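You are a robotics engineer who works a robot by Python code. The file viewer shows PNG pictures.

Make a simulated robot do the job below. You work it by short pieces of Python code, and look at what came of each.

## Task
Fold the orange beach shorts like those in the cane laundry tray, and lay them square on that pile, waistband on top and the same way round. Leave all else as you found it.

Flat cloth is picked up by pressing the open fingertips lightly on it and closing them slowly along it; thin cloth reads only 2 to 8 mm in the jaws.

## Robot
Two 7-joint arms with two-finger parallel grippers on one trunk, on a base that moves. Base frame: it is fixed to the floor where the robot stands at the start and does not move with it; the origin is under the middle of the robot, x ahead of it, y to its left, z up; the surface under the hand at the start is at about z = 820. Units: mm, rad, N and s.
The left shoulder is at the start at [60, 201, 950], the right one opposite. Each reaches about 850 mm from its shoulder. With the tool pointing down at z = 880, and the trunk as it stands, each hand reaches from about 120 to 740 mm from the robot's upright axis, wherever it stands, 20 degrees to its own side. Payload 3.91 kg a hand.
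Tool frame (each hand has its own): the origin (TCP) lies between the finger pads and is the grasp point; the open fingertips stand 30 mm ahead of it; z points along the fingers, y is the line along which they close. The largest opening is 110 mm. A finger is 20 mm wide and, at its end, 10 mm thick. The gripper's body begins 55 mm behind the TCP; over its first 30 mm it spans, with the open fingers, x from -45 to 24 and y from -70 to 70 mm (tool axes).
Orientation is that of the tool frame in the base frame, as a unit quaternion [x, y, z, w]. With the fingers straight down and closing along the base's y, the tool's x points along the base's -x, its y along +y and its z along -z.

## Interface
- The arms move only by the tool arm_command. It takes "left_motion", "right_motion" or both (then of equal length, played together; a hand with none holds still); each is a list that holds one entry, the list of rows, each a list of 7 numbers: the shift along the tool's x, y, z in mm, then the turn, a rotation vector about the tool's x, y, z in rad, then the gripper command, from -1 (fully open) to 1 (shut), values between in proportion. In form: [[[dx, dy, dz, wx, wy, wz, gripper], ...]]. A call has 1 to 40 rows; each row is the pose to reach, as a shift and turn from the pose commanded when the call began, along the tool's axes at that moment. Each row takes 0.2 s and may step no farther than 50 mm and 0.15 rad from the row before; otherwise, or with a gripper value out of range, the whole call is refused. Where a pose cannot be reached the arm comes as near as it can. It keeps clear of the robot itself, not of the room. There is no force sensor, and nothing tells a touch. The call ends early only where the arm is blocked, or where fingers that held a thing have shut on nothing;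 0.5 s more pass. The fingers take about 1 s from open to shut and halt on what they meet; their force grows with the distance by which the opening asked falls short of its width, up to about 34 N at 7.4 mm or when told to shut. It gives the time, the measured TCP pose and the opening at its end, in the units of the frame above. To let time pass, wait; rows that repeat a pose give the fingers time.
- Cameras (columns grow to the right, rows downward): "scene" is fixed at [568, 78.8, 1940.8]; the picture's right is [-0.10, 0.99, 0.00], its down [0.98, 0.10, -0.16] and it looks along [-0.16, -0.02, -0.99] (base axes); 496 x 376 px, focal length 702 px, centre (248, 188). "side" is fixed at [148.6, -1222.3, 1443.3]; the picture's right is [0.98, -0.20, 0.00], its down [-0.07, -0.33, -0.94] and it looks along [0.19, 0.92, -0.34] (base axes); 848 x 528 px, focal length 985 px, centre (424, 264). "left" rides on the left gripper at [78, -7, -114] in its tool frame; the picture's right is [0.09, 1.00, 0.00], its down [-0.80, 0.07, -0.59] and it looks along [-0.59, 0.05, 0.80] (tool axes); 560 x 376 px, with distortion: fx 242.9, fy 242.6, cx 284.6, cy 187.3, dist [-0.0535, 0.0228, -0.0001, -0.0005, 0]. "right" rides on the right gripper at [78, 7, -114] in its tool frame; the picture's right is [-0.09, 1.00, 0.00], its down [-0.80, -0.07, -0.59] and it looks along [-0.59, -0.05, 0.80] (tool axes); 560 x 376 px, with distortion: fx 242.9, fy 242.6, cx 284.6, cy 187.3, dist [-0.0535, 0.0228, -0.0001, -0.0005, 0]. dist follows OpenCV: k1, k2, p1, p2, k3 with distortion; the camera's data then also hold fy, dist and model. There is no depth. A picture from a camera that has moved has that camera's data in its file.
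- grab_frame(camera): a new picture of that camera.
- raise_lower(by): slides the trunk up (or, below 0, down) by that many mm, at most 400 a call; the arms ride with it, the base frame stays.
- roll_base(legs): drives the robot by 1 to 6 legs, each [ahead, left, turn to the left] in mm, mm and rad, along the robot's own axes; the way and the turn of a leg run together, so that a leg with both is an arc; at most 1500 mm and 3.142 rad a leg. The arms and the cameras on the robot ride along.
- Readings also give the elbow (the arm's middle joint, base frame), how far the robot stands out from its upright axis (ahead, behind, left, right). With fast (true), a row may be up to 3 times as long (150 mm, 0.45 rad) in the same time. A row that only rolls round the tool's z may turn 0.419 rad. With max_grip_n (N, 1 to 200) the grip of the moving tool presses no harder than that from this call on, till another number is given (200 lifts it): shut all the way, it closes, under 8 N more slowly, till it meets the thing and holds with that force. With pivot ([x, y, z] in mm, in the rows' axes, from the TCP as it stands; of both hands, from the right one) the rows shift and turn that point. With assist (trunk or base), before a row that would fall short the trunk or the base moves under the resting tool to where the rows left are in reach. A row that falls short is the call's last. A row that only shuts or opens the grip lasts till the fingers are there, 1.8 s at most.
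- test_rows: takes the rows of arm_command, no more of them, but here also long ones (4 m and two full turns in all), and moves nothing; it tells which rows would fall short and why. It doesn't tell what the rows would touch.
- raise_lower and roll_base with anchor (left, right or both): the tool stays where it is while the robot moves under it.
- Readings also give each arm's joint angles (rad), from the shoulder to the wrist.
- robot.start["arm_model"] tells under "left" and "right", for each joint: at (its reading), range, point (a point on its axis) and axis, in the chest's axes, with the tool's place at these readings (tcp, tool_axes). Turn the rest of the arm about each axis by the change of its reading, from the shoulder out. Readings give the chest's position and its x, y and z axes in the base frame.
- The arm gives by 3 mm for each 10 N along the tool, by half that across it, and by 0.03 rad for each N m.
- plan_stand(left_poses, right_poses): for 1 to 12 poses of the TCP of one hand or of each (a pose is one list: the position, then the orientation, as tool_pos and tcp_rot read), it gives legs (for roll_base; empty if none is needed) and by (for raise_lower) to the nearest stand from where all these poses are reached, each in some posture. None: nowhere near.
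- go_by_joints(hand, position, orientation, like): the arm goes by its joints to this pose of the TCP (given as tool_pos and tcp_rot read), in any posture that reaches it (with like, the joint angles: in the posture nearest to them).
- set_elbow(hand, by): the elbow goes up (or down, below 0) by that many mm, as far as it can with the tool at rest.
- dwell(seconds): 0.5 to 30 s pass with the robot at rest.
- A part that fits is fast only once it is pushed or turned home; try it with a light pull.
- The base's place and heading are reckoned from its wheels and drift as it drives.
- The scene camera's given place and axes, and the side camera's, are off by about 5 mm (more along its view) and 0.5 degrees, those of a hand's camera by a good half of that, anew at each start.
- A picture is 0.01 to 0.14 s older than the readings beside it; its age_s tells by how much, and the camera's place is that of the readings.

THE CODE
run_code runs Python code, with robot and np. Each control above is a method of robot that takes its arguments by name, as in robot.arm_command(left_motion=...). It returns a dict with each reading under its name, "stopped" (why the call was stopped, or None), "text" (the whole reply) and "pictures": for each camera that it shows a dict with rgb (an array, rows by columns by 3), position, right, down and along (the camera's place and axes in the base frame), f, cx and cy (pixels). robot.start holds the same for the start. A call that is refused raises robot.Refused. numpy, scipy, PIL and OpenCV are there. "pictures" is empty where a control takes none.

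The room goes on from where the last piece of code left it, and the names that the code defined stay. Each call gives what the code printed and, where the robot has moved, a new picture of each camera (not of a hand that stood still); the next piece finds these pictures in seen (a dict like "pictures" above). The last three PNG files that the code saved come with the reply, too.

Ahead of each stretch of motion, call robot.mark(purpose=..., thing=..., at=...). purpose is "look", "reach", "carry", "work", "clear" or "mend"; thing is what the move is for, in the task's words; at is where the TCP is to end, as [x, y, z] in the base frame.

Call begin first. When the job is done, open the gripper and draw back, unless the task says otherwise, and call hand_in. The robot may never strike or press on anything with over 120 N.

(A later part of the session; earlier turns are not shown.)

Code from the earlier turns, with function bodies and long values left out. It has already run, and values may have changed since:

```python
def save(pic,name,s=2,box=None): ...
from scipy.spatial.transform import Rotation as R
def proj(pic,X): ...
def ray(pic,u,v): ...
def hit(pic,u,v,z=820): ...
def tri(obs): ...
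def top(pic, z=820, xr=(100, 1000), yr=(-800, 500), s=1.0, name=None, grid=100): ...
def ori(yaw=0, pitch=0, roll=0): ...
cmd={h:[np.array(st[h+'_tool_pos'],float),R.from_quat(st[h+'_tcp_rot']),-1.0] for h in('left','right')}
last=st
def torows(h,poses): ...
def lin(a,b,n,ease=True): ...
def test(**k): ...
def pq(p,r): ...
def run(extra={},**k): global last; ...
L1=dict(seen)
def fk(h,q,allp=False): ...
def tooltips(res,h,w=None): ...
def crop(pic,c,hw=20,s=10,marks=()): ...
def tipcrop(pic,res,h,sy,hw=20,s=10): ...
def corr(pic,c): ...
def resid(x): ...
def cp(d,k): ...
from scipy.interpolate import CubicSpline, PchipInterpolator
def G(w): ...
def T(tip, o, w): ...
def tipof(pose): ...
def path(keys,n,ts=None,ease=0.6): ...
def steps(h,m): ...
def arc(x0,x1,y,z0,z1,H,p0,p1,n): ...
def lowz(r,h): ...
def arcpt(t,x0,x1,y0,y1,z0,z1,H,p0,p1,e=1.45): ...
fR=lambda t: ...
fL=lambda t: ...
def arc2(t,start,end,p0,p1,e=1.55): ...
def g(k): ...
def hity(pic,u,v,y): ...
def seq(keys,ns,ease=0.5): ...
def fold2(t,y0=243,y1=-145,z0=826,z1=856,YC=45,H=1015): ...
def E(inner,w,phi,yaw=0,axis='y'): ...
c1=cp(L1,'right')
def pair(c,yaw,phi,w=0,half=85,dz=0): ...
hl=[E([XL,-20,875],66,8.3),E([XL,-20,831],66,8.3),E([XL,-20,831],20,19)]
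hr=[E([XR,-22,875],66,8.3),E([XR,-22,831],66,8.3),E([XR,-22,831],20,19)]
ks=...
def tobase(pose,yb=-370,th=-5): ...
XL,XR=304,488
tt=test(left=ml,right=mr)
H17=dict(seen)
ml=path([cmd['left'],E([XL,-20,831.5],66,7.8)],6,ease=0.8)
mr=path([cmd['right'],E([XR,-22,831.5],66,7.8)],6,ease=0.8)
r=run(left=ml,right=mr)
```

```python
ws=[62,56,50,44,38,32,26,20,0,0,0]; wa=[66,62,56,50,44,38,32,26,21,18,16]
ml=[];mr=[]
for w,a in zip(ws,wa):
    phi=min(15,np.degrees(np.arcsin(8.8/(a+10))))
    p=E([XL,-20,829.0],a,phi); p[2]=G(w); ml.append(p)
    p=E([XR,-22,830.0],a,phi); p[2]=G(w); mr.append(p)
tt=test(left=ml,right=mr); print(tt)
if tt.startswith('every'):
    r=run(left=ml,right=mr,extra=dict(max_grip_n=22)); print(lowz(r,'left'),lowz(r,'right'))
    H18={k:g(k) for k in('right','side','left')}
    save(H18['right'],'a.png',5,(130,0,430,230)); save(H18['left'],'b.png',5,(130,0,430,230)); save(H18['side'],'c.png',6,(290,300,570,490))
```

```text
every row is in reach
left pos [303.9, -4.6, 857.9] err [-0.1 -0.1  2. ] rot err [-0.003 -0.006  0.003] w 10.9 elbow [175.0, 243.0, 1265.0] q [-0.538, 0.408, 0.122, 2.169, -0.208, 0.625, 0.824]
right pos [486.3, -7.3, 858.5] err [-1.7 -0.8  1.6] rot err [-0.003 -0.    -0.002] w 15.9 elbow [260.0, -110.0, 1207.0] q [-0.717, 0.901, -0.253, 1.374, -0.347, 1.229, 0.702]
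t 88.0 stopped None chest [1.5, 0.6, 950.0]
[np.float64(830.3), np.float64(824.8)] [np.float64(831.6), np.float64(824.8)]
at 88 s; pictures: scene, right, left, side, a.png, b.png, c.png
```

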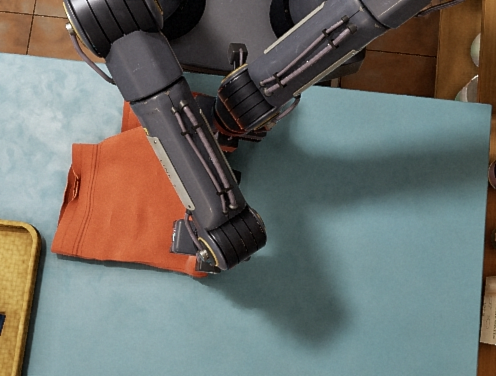

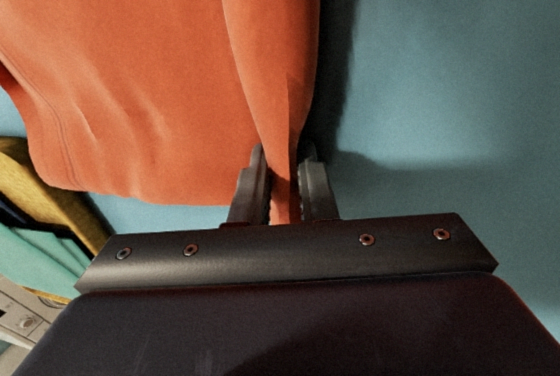

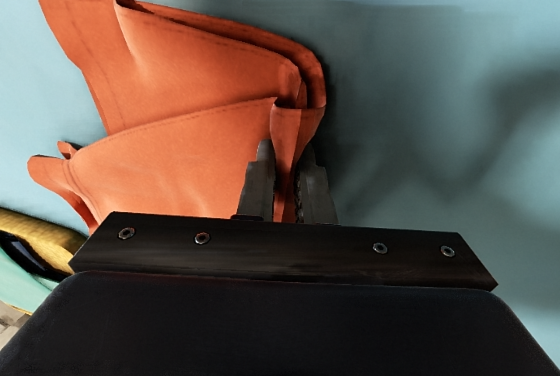

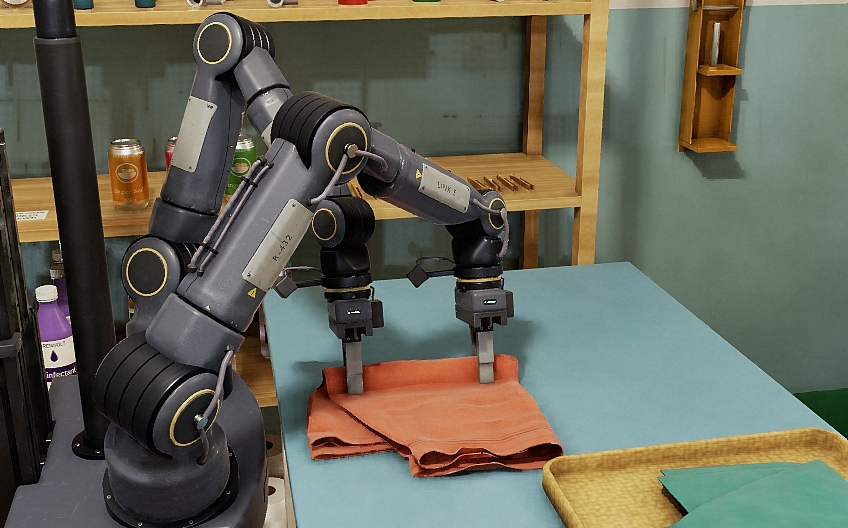

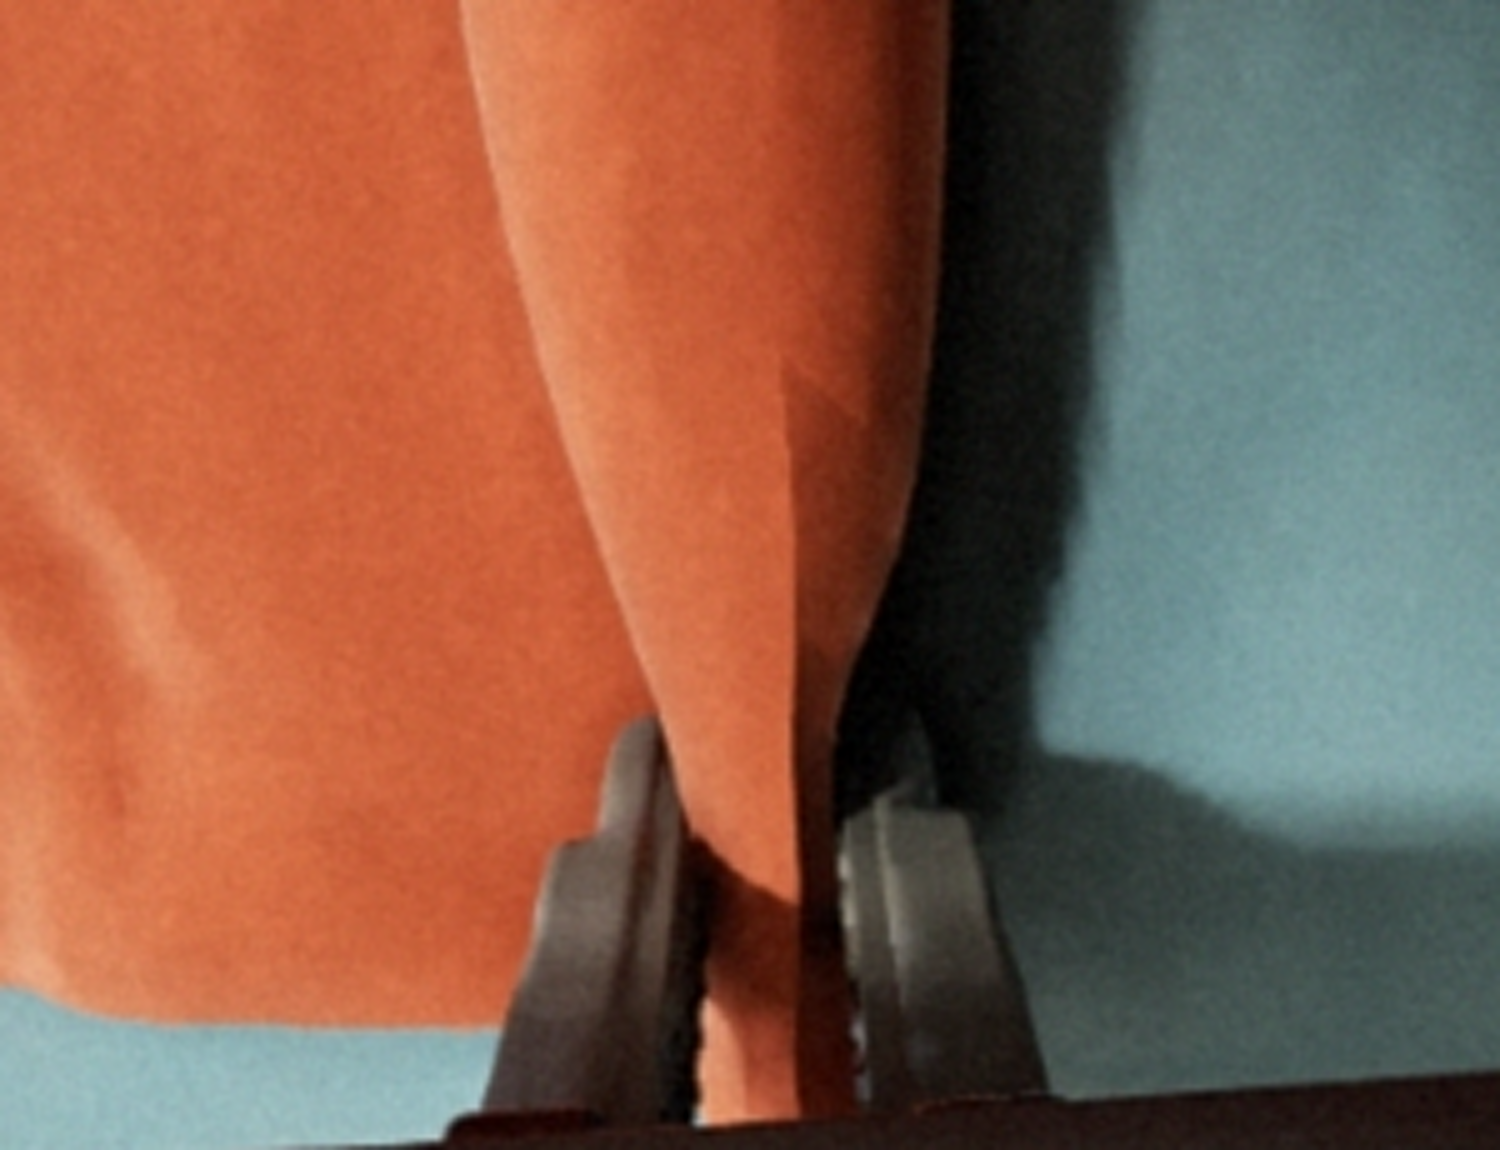

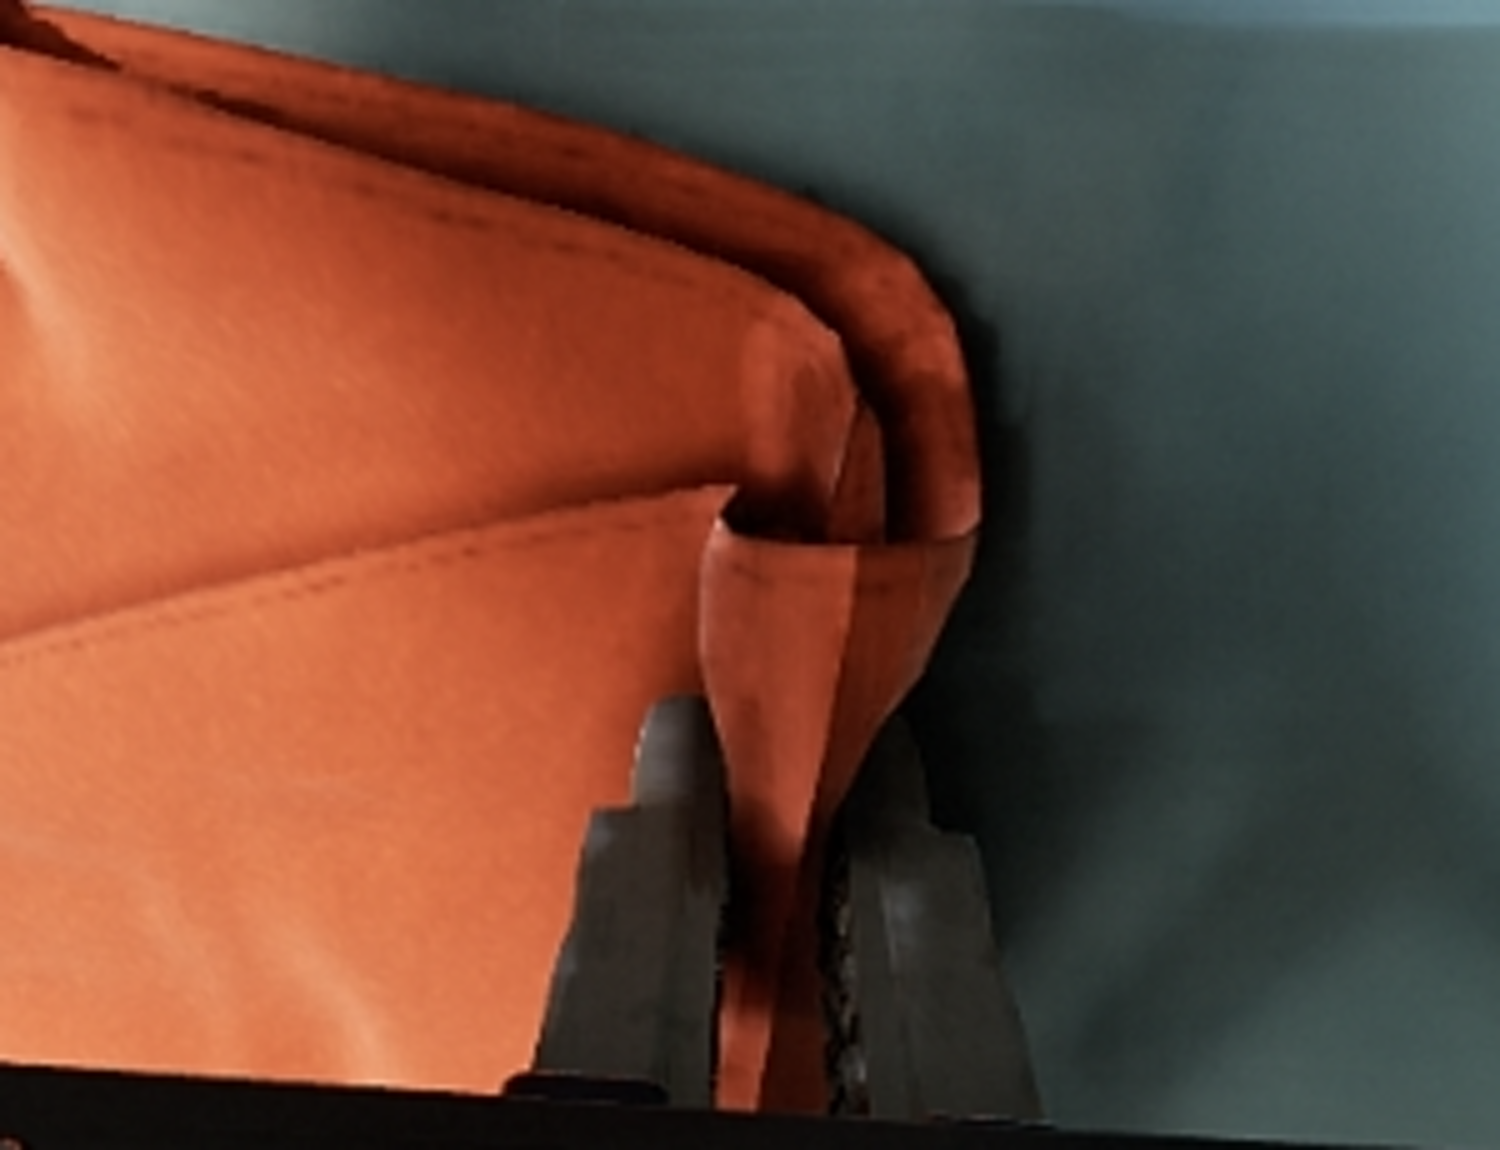

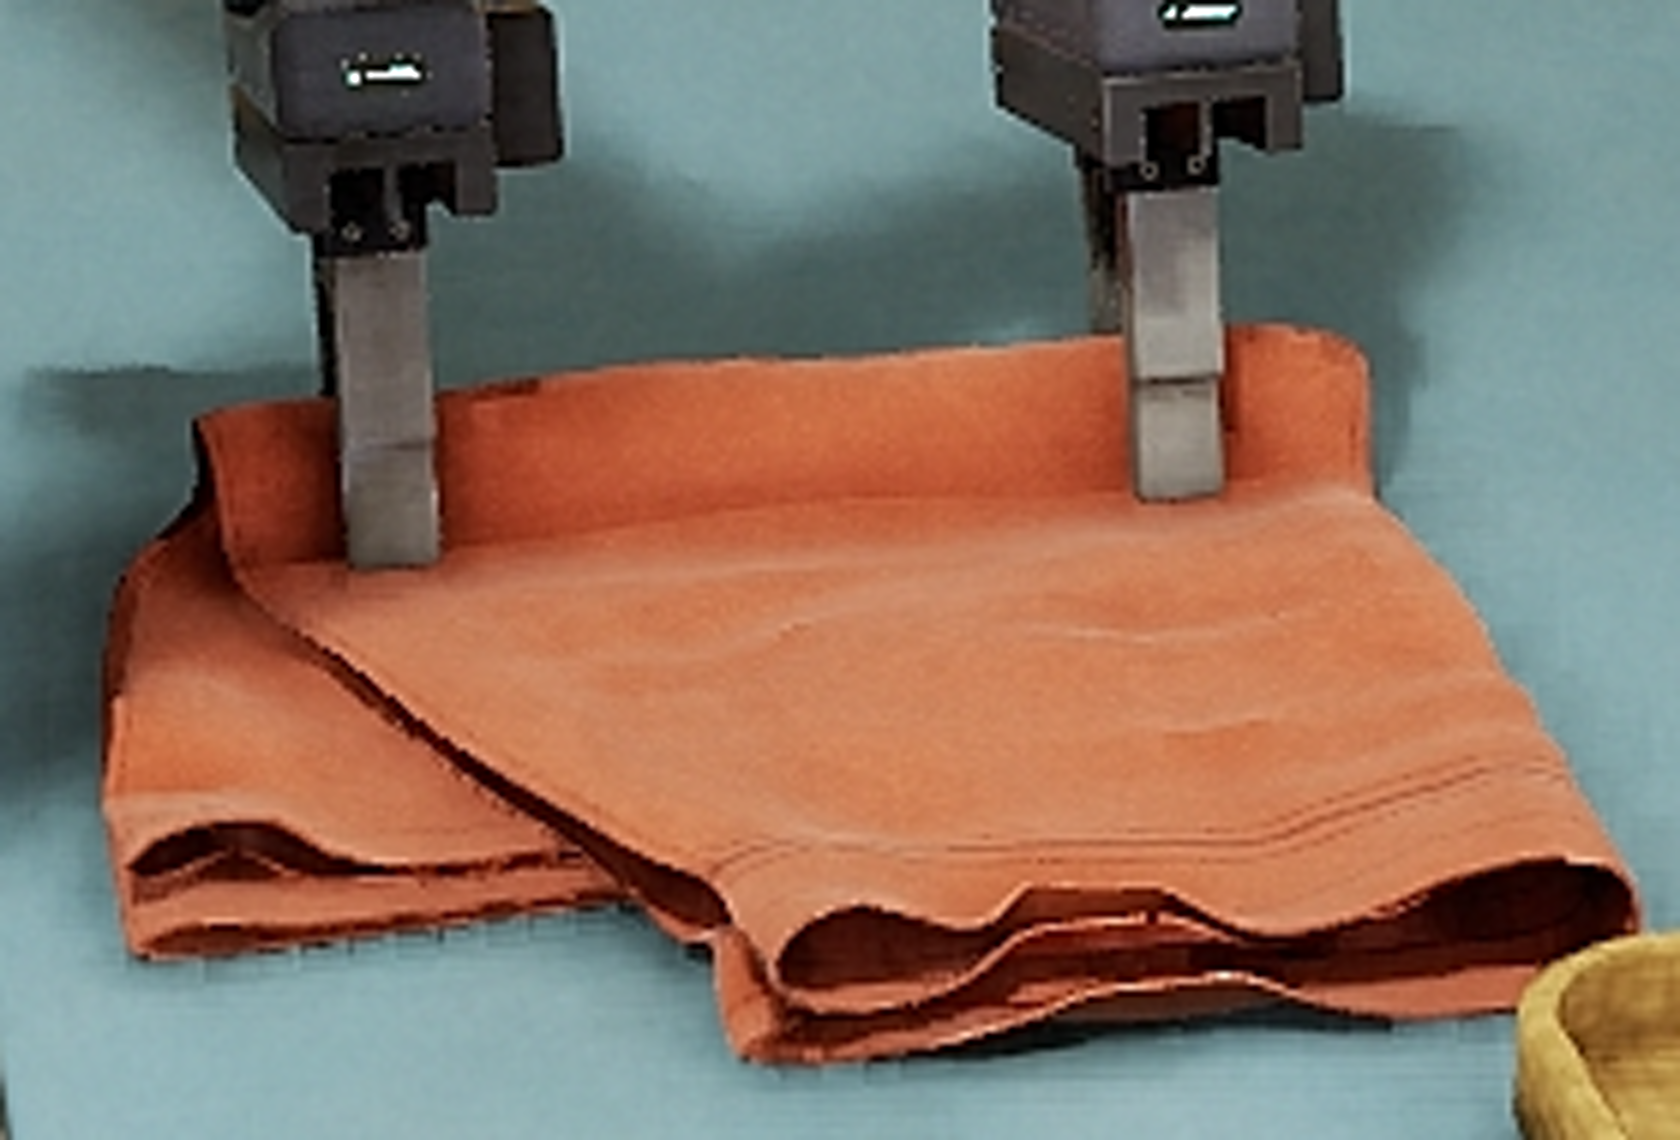

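```python
tl,tr=tipof(cmd['left']),tipof(cmd['right']); print(tl,tr)
c0=(tl+tr)/2; D0=(tr-tl)/2
def pair2(c,yaw,phi,w=0):
    o=ori(yaw,0,-phi); d=R.from_euler('z',yaw,degrees=True).apply(D0)
    return T(np.array(c)-d,o,w),T(np.array(c)+d,o,w)
def pairpath(keys,n,ts=None,ease=0.5):
    K=np.array([[*c,y,p] for c,y,p in keys],float)
    if ts is None:
        d=np.maximum(np.linalg.norm(np.diff(K[:,:3],axis=0),axis=1),4*np.abs(np.diff(K[:,3:],axis=0)).max(1)); ts=np.r_[0,np.cumsum(d)]
    ts=np.array(ts,float)/ts[-1]; f=PchipInterpolator(ts,K)
    t=np.arange(1,n+1)/n; t=(1-ease)*t+ease*t*t*(3-2*t)
    ab=[pair2(v[:3],v[3],v[4]) for v in f(t)]
    return [a for a,b in ab],[b for a,b in ab]
keys=[(c0,0,15),([396,-24,870],0,16),([397,-55,960],0,12),([405,-85,1060],-6,4),([440,-100,1112],-40,-5),([515,-106,1118],-89,-14)]
ml,mr=pairpath(keys,32,ease=0.6)
tt=test(left=ml,right=mr); print(tt,steps('left',ml),steps('right',mr))
if tt.startswith('every'):
    robot.mark(purpose='carry',thing='folded orange beach shorts, to the pile in the cane laundry tray',at=[745,-572,900])
    r=run(left=ml,right=mr)
```

```text
[304.         -12.27259339 826.92944764] [488.         -14.27259339 827.92944764]
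every row is in reach (np.float64(24.6), 0.124) (np.float64(25.9), 0.124)
left pos [507.4, -16.3, 1146.8] err [ 0.3 -2.2  0.2] rot err [ 0.001  0.003 -0.006] w 8.3 elbow [245.0, 183.0, 1233.0] q [-0.555, 0.698, 0.379, 0.78, -0.667, 1.768, -0.852]
right pos [507.7, -200.2, 1148.4] err [-0.6 -2.1  0.8] rot err [0.    0.003 0.003] w 11.4 elbow [156.0, -239.0, 1272.0] q [-0.663, 0.368, -0.524, 1.056, -0.195, 1.576, 1.676]
t 95.3 stopped None chest [2.0, -0.5, 950.0]
at 95 s; pictures: scene, right, left, side
```

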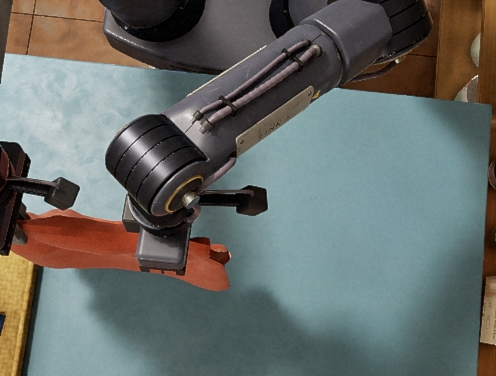

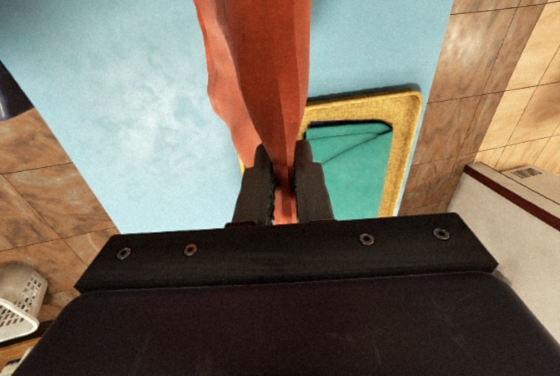

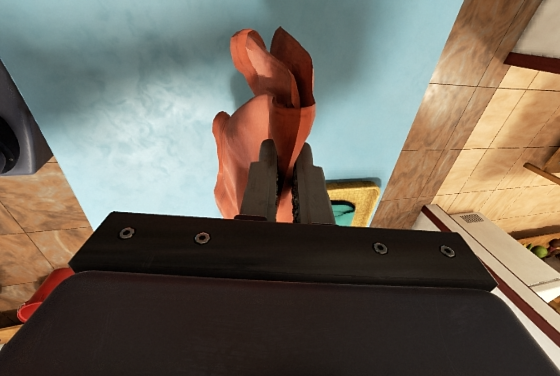

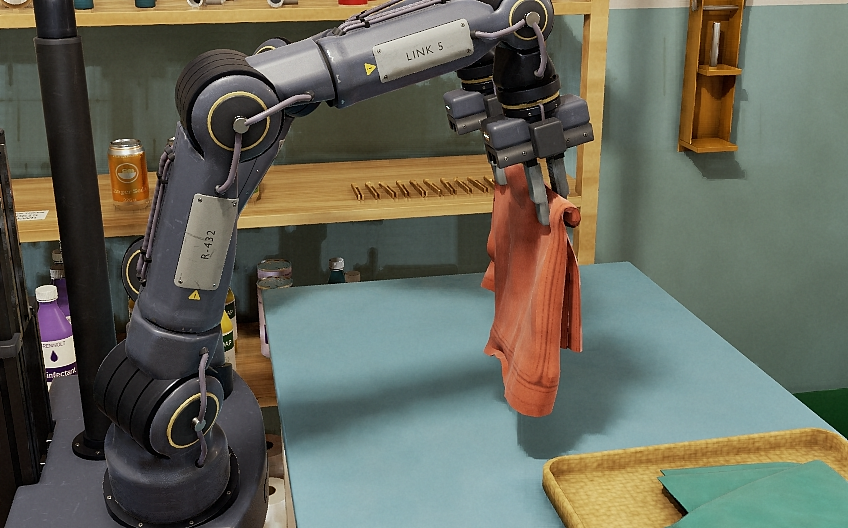

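```python
H19=dict(seen); cl=cp(H19,'left'); cr=cp(H19,'right'); cs=cp(H19,'side')
for z in(0,300): print(z,'basket',hit(cr,48,282,z).round(),hit(cr,15,262,z).round(),'red',hit(cl,65,265,z).round(),hit(cl,20,308,z).round())
top(cr,z=0,xr=(-600,500),yr=(-2000,200),s=0.6,name='a.png',grid=200)
top(cl,z=0,xr=(-600,500),yr=(-2000,200),s=0.6,name='b.png',grid=200)
save(H19['side'],'c.png',5,(450,140,640,470))
print('band bottom',hity(cs,530,416,-240).round(),'hems',hity(cs,572,350,-215).round())
```

```text
0 basket [ -912. -1434.     0.] [ -950. -1203.     0.] red [ -579. -1431.     0.] [ -999. -1840.     0.]
300 basket [ -578. -1121.   300.] [-607. -945.  300.] red [ -327. -1074.   300.] [ -647. -1385.   300.]
band bottom [ 480. -240.  894.] hems [ 538. -215.  962.]
at 95 s; pictures: a.png, b.png, c.png
```

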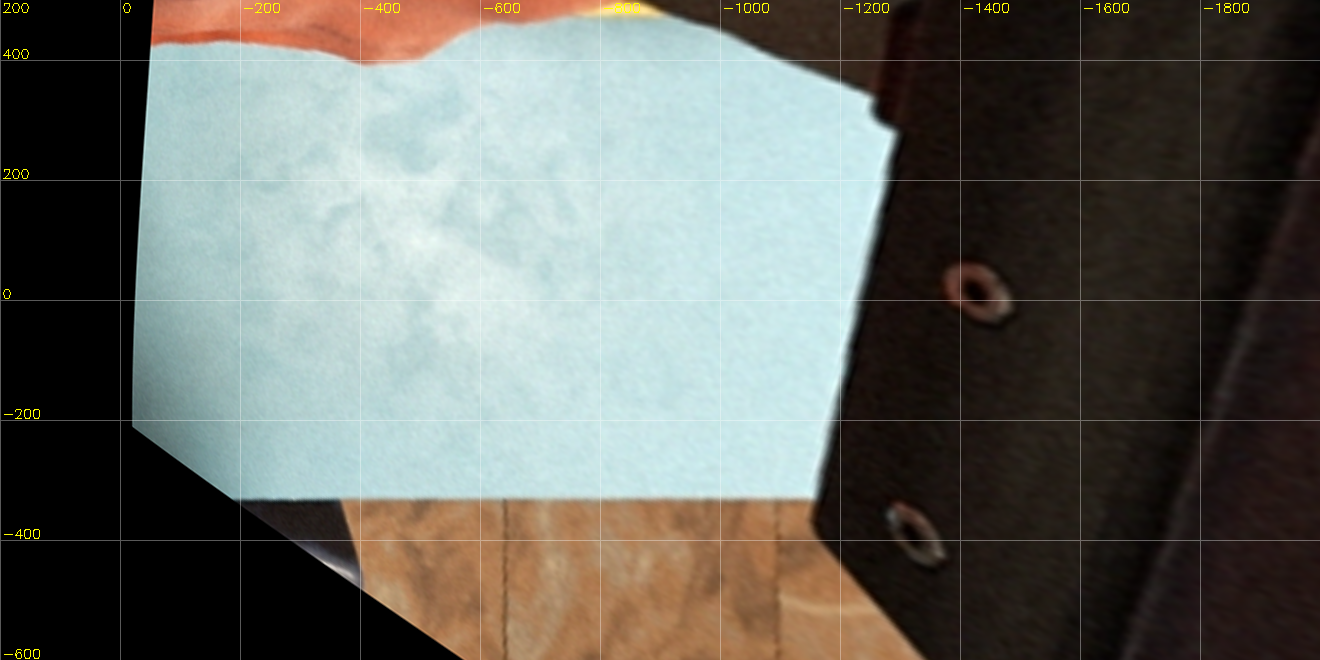

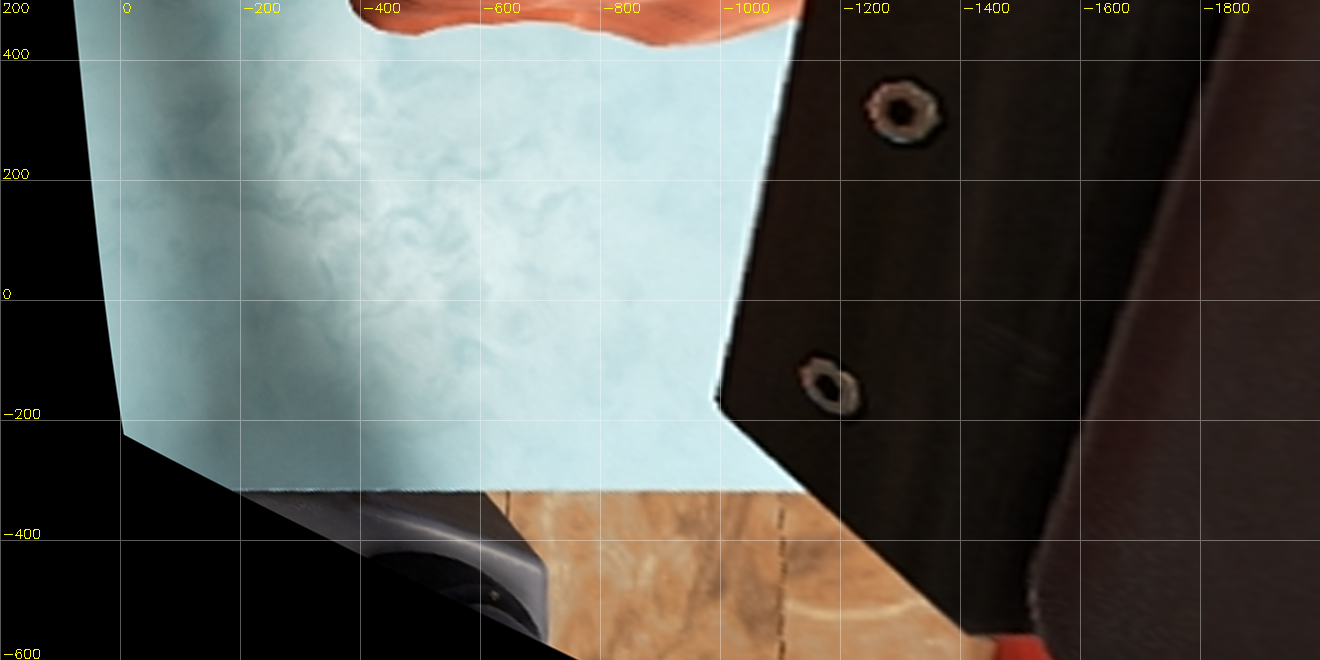

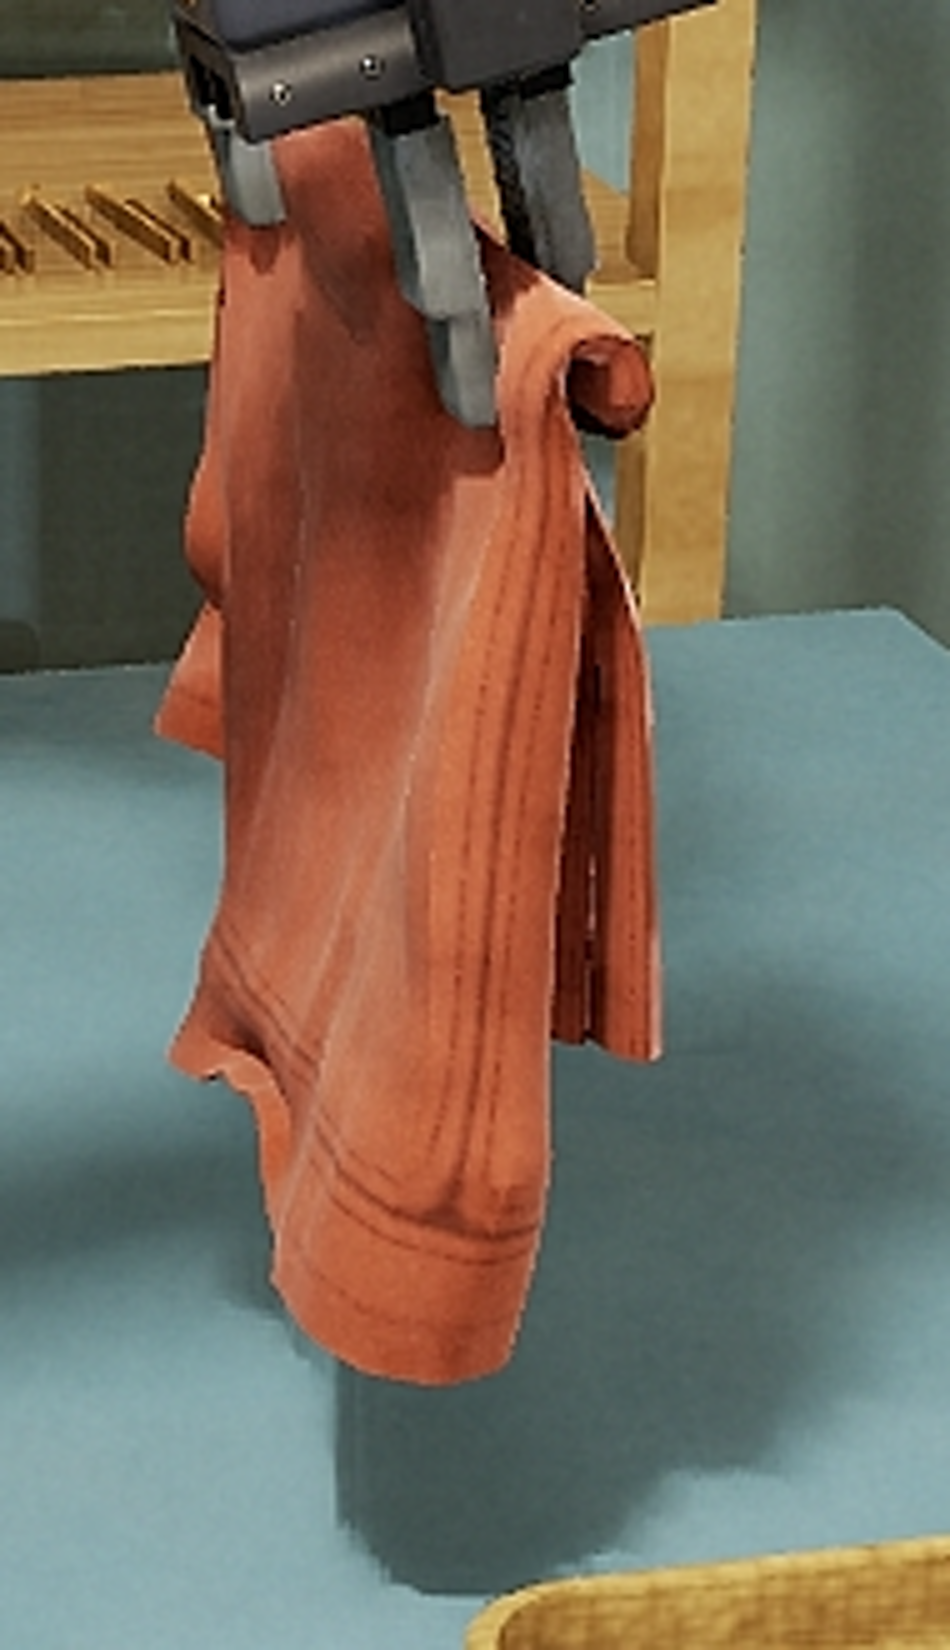

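```python
pre=last; off={h:(np.array(pre[h+'_tool_pos'])-cmd[h][0], R.from_quat(pre[h+'_tcp_rot'])*cmd[h][1].inv()) for h in cmd}
b0=np.array(pre['robot x, y, heading'])
r=robot.roll_base(legs=[[0,-372,0]]); last=r; print(r['text'])
b1=np.array(r['robot x, y, heading']); Rb=R.from_euler('z',b1[2]-b0[2])
for h in cmd:
    cmd[h]=[Rb.apply(cmd[h][0]-[b0[0],b0[1],0])+[b1[0],b1[1],0],Rb*cmd[h][1],cmd[h][2]]
    print(h,(np.array(r[h+'_tool_pos'])-cmd[h][0]).round(1),off[h][0].round(1))
```

```text
t: 99.2
left_tool_pos: [504.2, -387.5, 1146.9]
left_tcp_rot: [0.699, 0.705, 0.086, 0.084]
left_width: 8.3
left_joint angles: [-0.555, 0.696, 0.377, 0.782, -0.667, 1.766, -0.846]
left_elbow: [243.0, -186.0, 1233.0]
right_tool_pos: [503.6, -571.4, 1148.5]
right_tcp_rot: [0.697, 0.707, 0.086, 0.084]
right_width: 11.4
right_joint angles: [-0.663, 0.368, -0.524, 1.054, -0.194, 1.578, 1.674]
right_elbow: [152.0, -608.0, 1272.0]
trunk travel left (down, up): [-394.0, 196.0]
robot x, y, heading: [-2.2, -370.5, -0.007]
stands out: [550.0, 290.0, 300.0, 300.0]
chest position: [-0.6, -368.1, 950.0]
chest axes: [[1.0, -0.0075, -0.0021], [0.0075, 1.0, 0.0006], [0.0021, -0.0006, 1.0]]
left [-3.6  1.4  0.3] [ 0.3 -2.2  0.2]
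right [-4.1  1.5  0.9] [-0.6 -2.1  0.8]
at 99 s; pictures: scene, right, left, side
```

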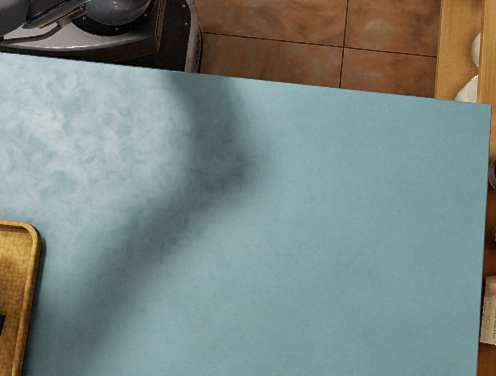

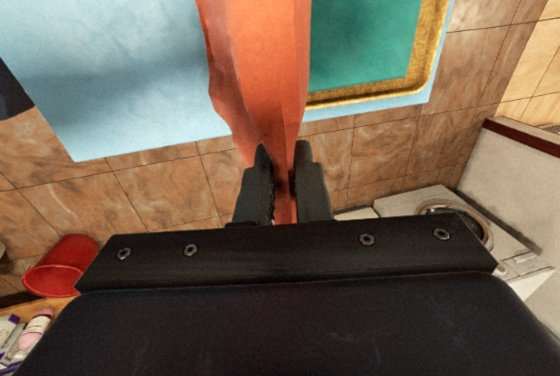

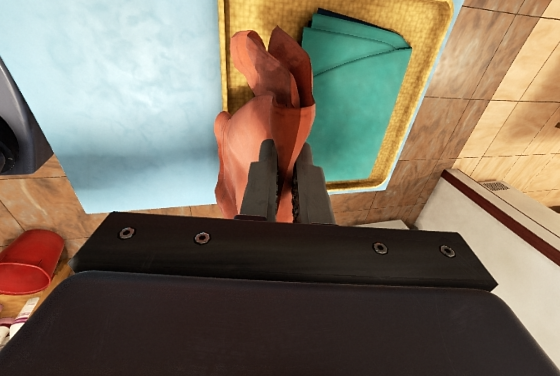

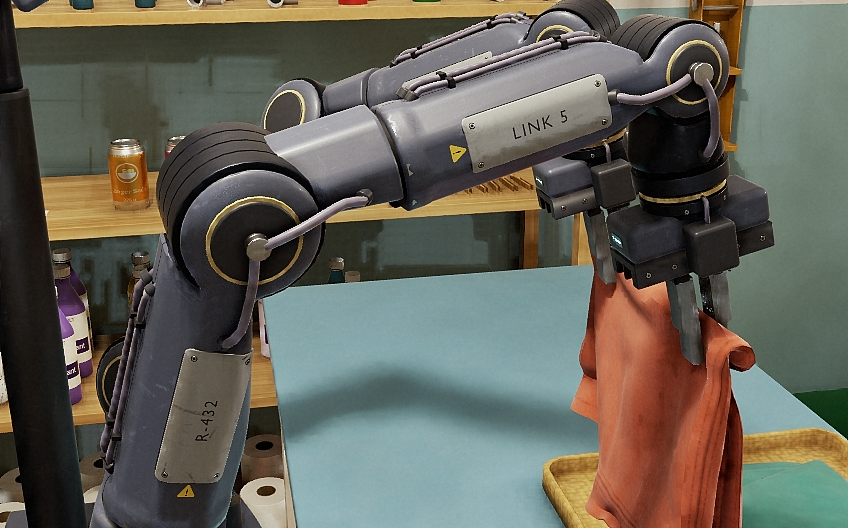

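```python
for h in cmd:
    cmd[h]=[np.array(last[h+'_tool_pos'])-off[h][0],off[h][1].inv()*R.from_quat(last[h+'_tcp_rot']),cmd[h][2]]
    print(h,tipof(cmd[h]).round(1))
H20=dict(seen); cl=cp(H20,'left'); cr=cp(H20,'right'); cs=cp(H20,'side')
top(cl,z=850,xr=(400,950),yr=(-750,-200),s=2,name='a.png',grid=50)
top(cr,z=850,xr=(400,950),yr=(-750,-200),s=2,name='b.png',grid=50)
save(H20['left'],'c.png',5,(190,0,470,230))
```

```text
left [ 511.2 -385.2 1117.6]
right [ 511.5 -569.2 1118.6]
at 99 s; pictures: a.png, b.png, c.png
```

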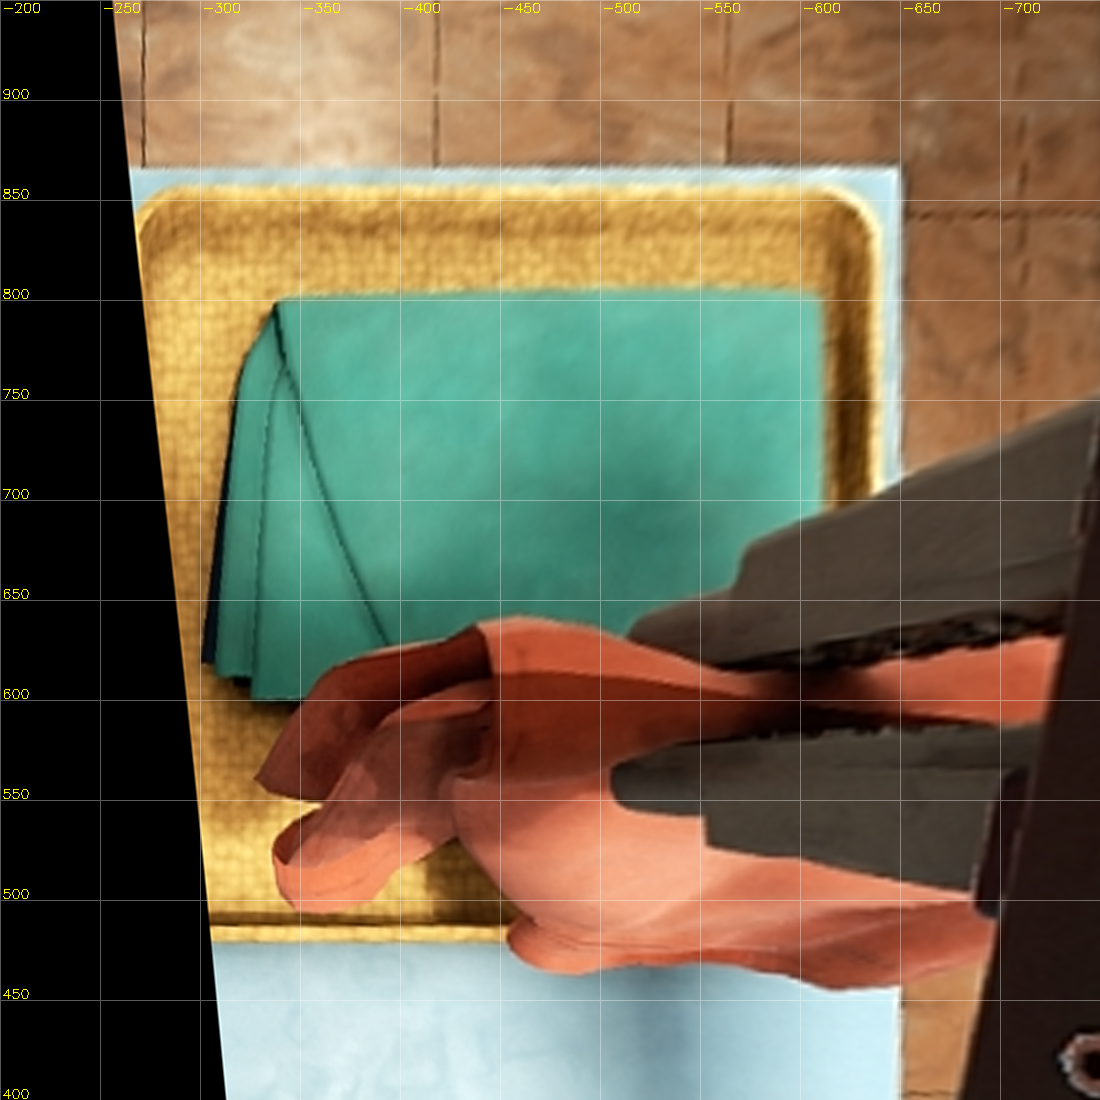

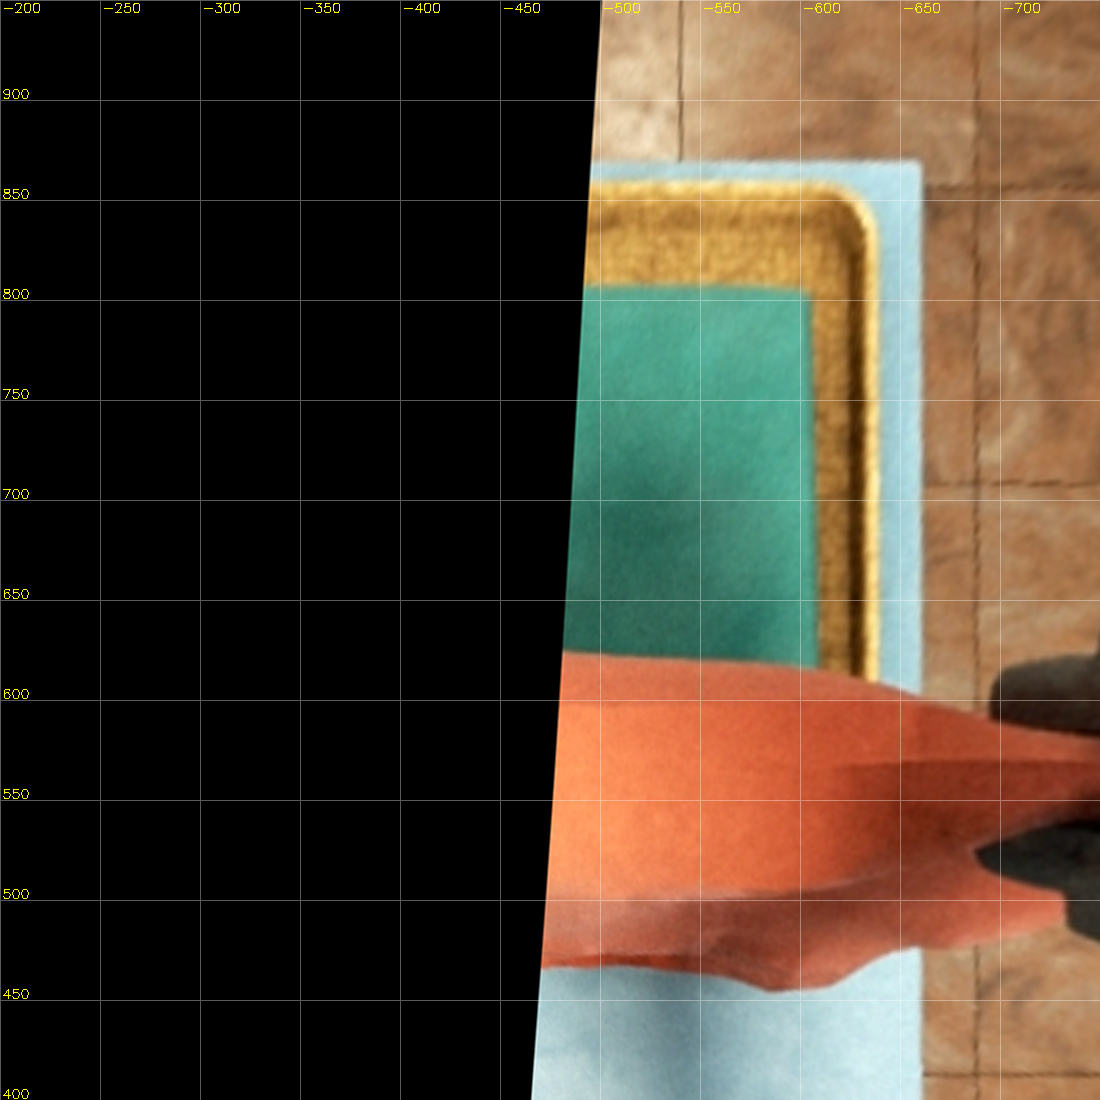

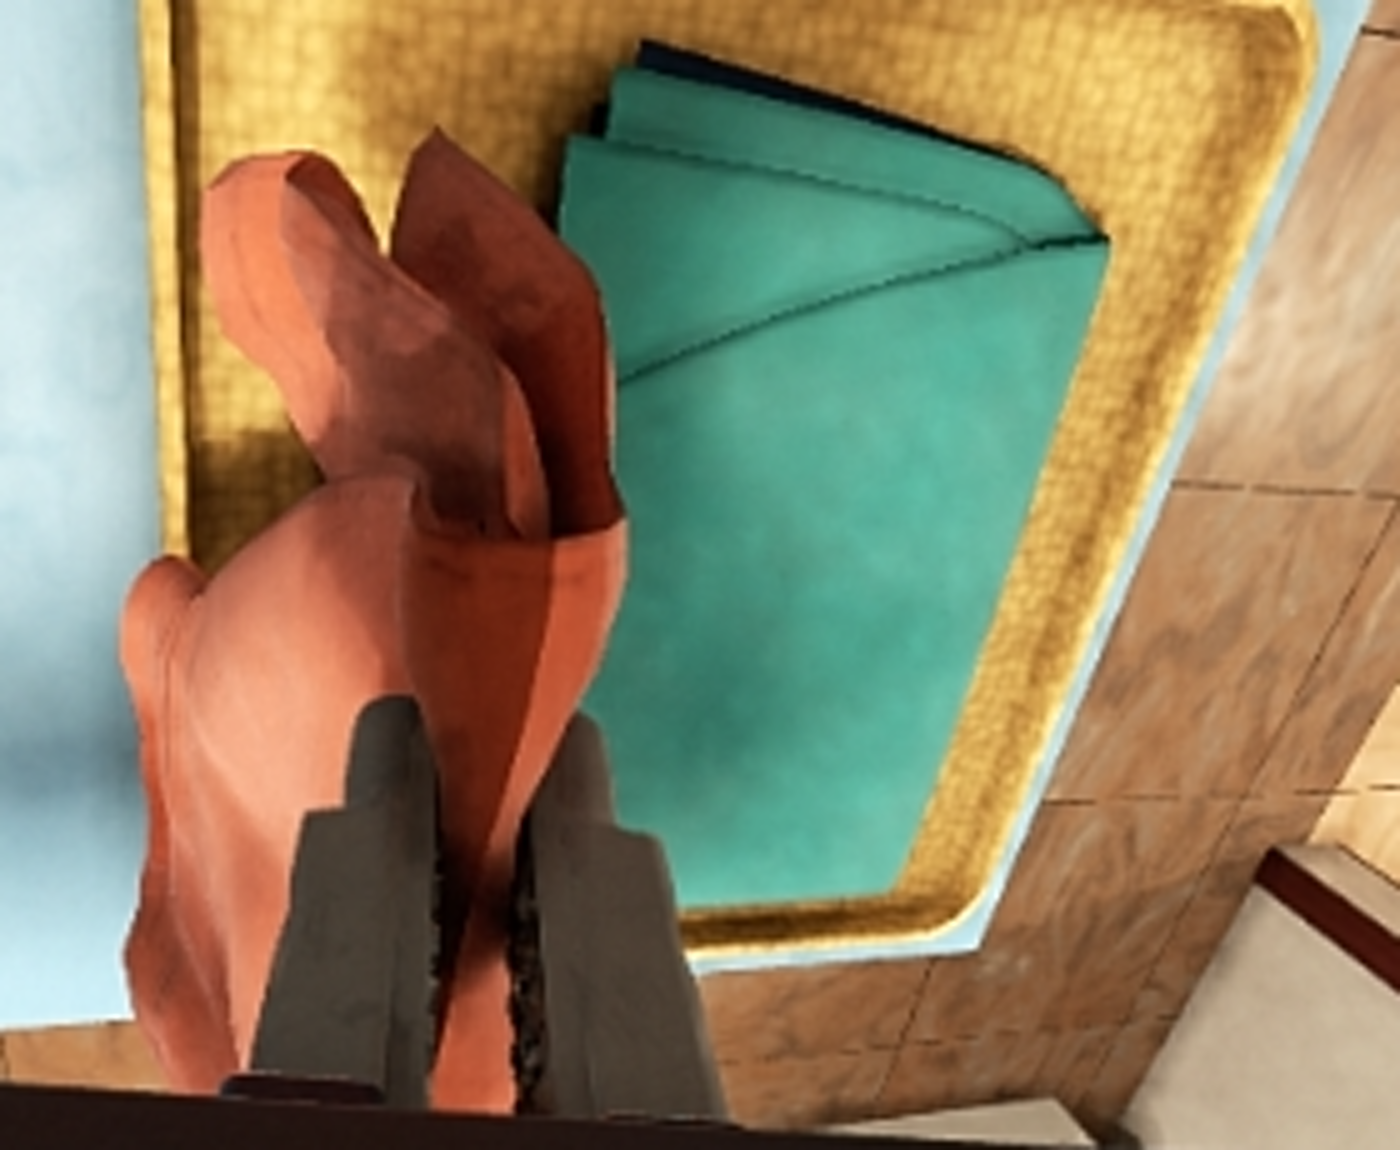

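```python
tl,tr=tipof(cmd['left']),tipof(cmd['right']); c1=(tl+tr)/2; print(c1, [p[0].round(1) for p in pair2(c1,-89.4,-14)], cmd['left'][0].round(1),cmd['right'][0].round(1))
keys=[(c1,-89.4,-14),([546,-479,1094],-89,-16),([572,-479,1070],-89,-18),([620,-478.5,1018],-89,-21),([680,-478,950],-89,-25),([722,-477.5,898],-89,-27)]
ml,mr=pairpath(keys,22,ease=0.5)
fin=pair2([752,-477,877],-89,-29)
print(test(left=ml+[fin[0]],right=mr+[fin[1]]))
tt=test(left=ml,right=mr); print(tt,steps('left',ml),steps('right',mr))
if tt.startswith('every'):
    robot.mark(purpose='carry',thing='folded orange beach shorts, onto the pile in the cane laundry tray',at=list(map(float,fin[1][0])))
    r=run(left=ml,right=mr)
    H21={k:g(k) for k in('right','side','left')}
    top(cp(H21,'left'),z=858,xr=(450,900),yr=(-700,-250),s=2.5,name='a.png',grid=50)
    top(cp(H21,'right'),z=858,xr=(450,900),yr=(-700,-250),s=2.5,name='b.png',grid=50)
    save(H21['side'],'c.png',5,(560,360,848,528))
```

```text
[ 511.35040583 -477.21529382 1118.10003909] [array([ 504.1, -385.3, 1146.7]), array([ 504.1, -569.3, 1147.7])] [ 503.9 -385.3 1146.7] [ 504.2 -569.3 1147.7]
every row is in reach
every row is in reach (np.float64(17.2), 0.015) (np.float64(17.2), 0.015)
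left pos [706.7, -388.8, 923.6] err [-1.1 -3.1 -0.6] rot err [-0.001  0.002 -0.007] w 8.3 elbow [347.0, -223.0, 1118.0] q [-0.36, 1.147, 0.255, 0.653, -0.813, 1.148, -0.935]
right pos [707.9, -570.9, 926.0] err [-1.1 -1.2  0.8] rot err [0.    0.006 0.006] w 10.9 elbow [307.0, -573.0, 1176.0] q [-0.291, 0.888, -0.435, 0.942, -0.005, 0.892, 1.545]
t 104.8 stopped None chest [0.3, -367.9, 950.0]
at 105 s; pictures: scene, right, left, side, a.png, b.png, c.png
```

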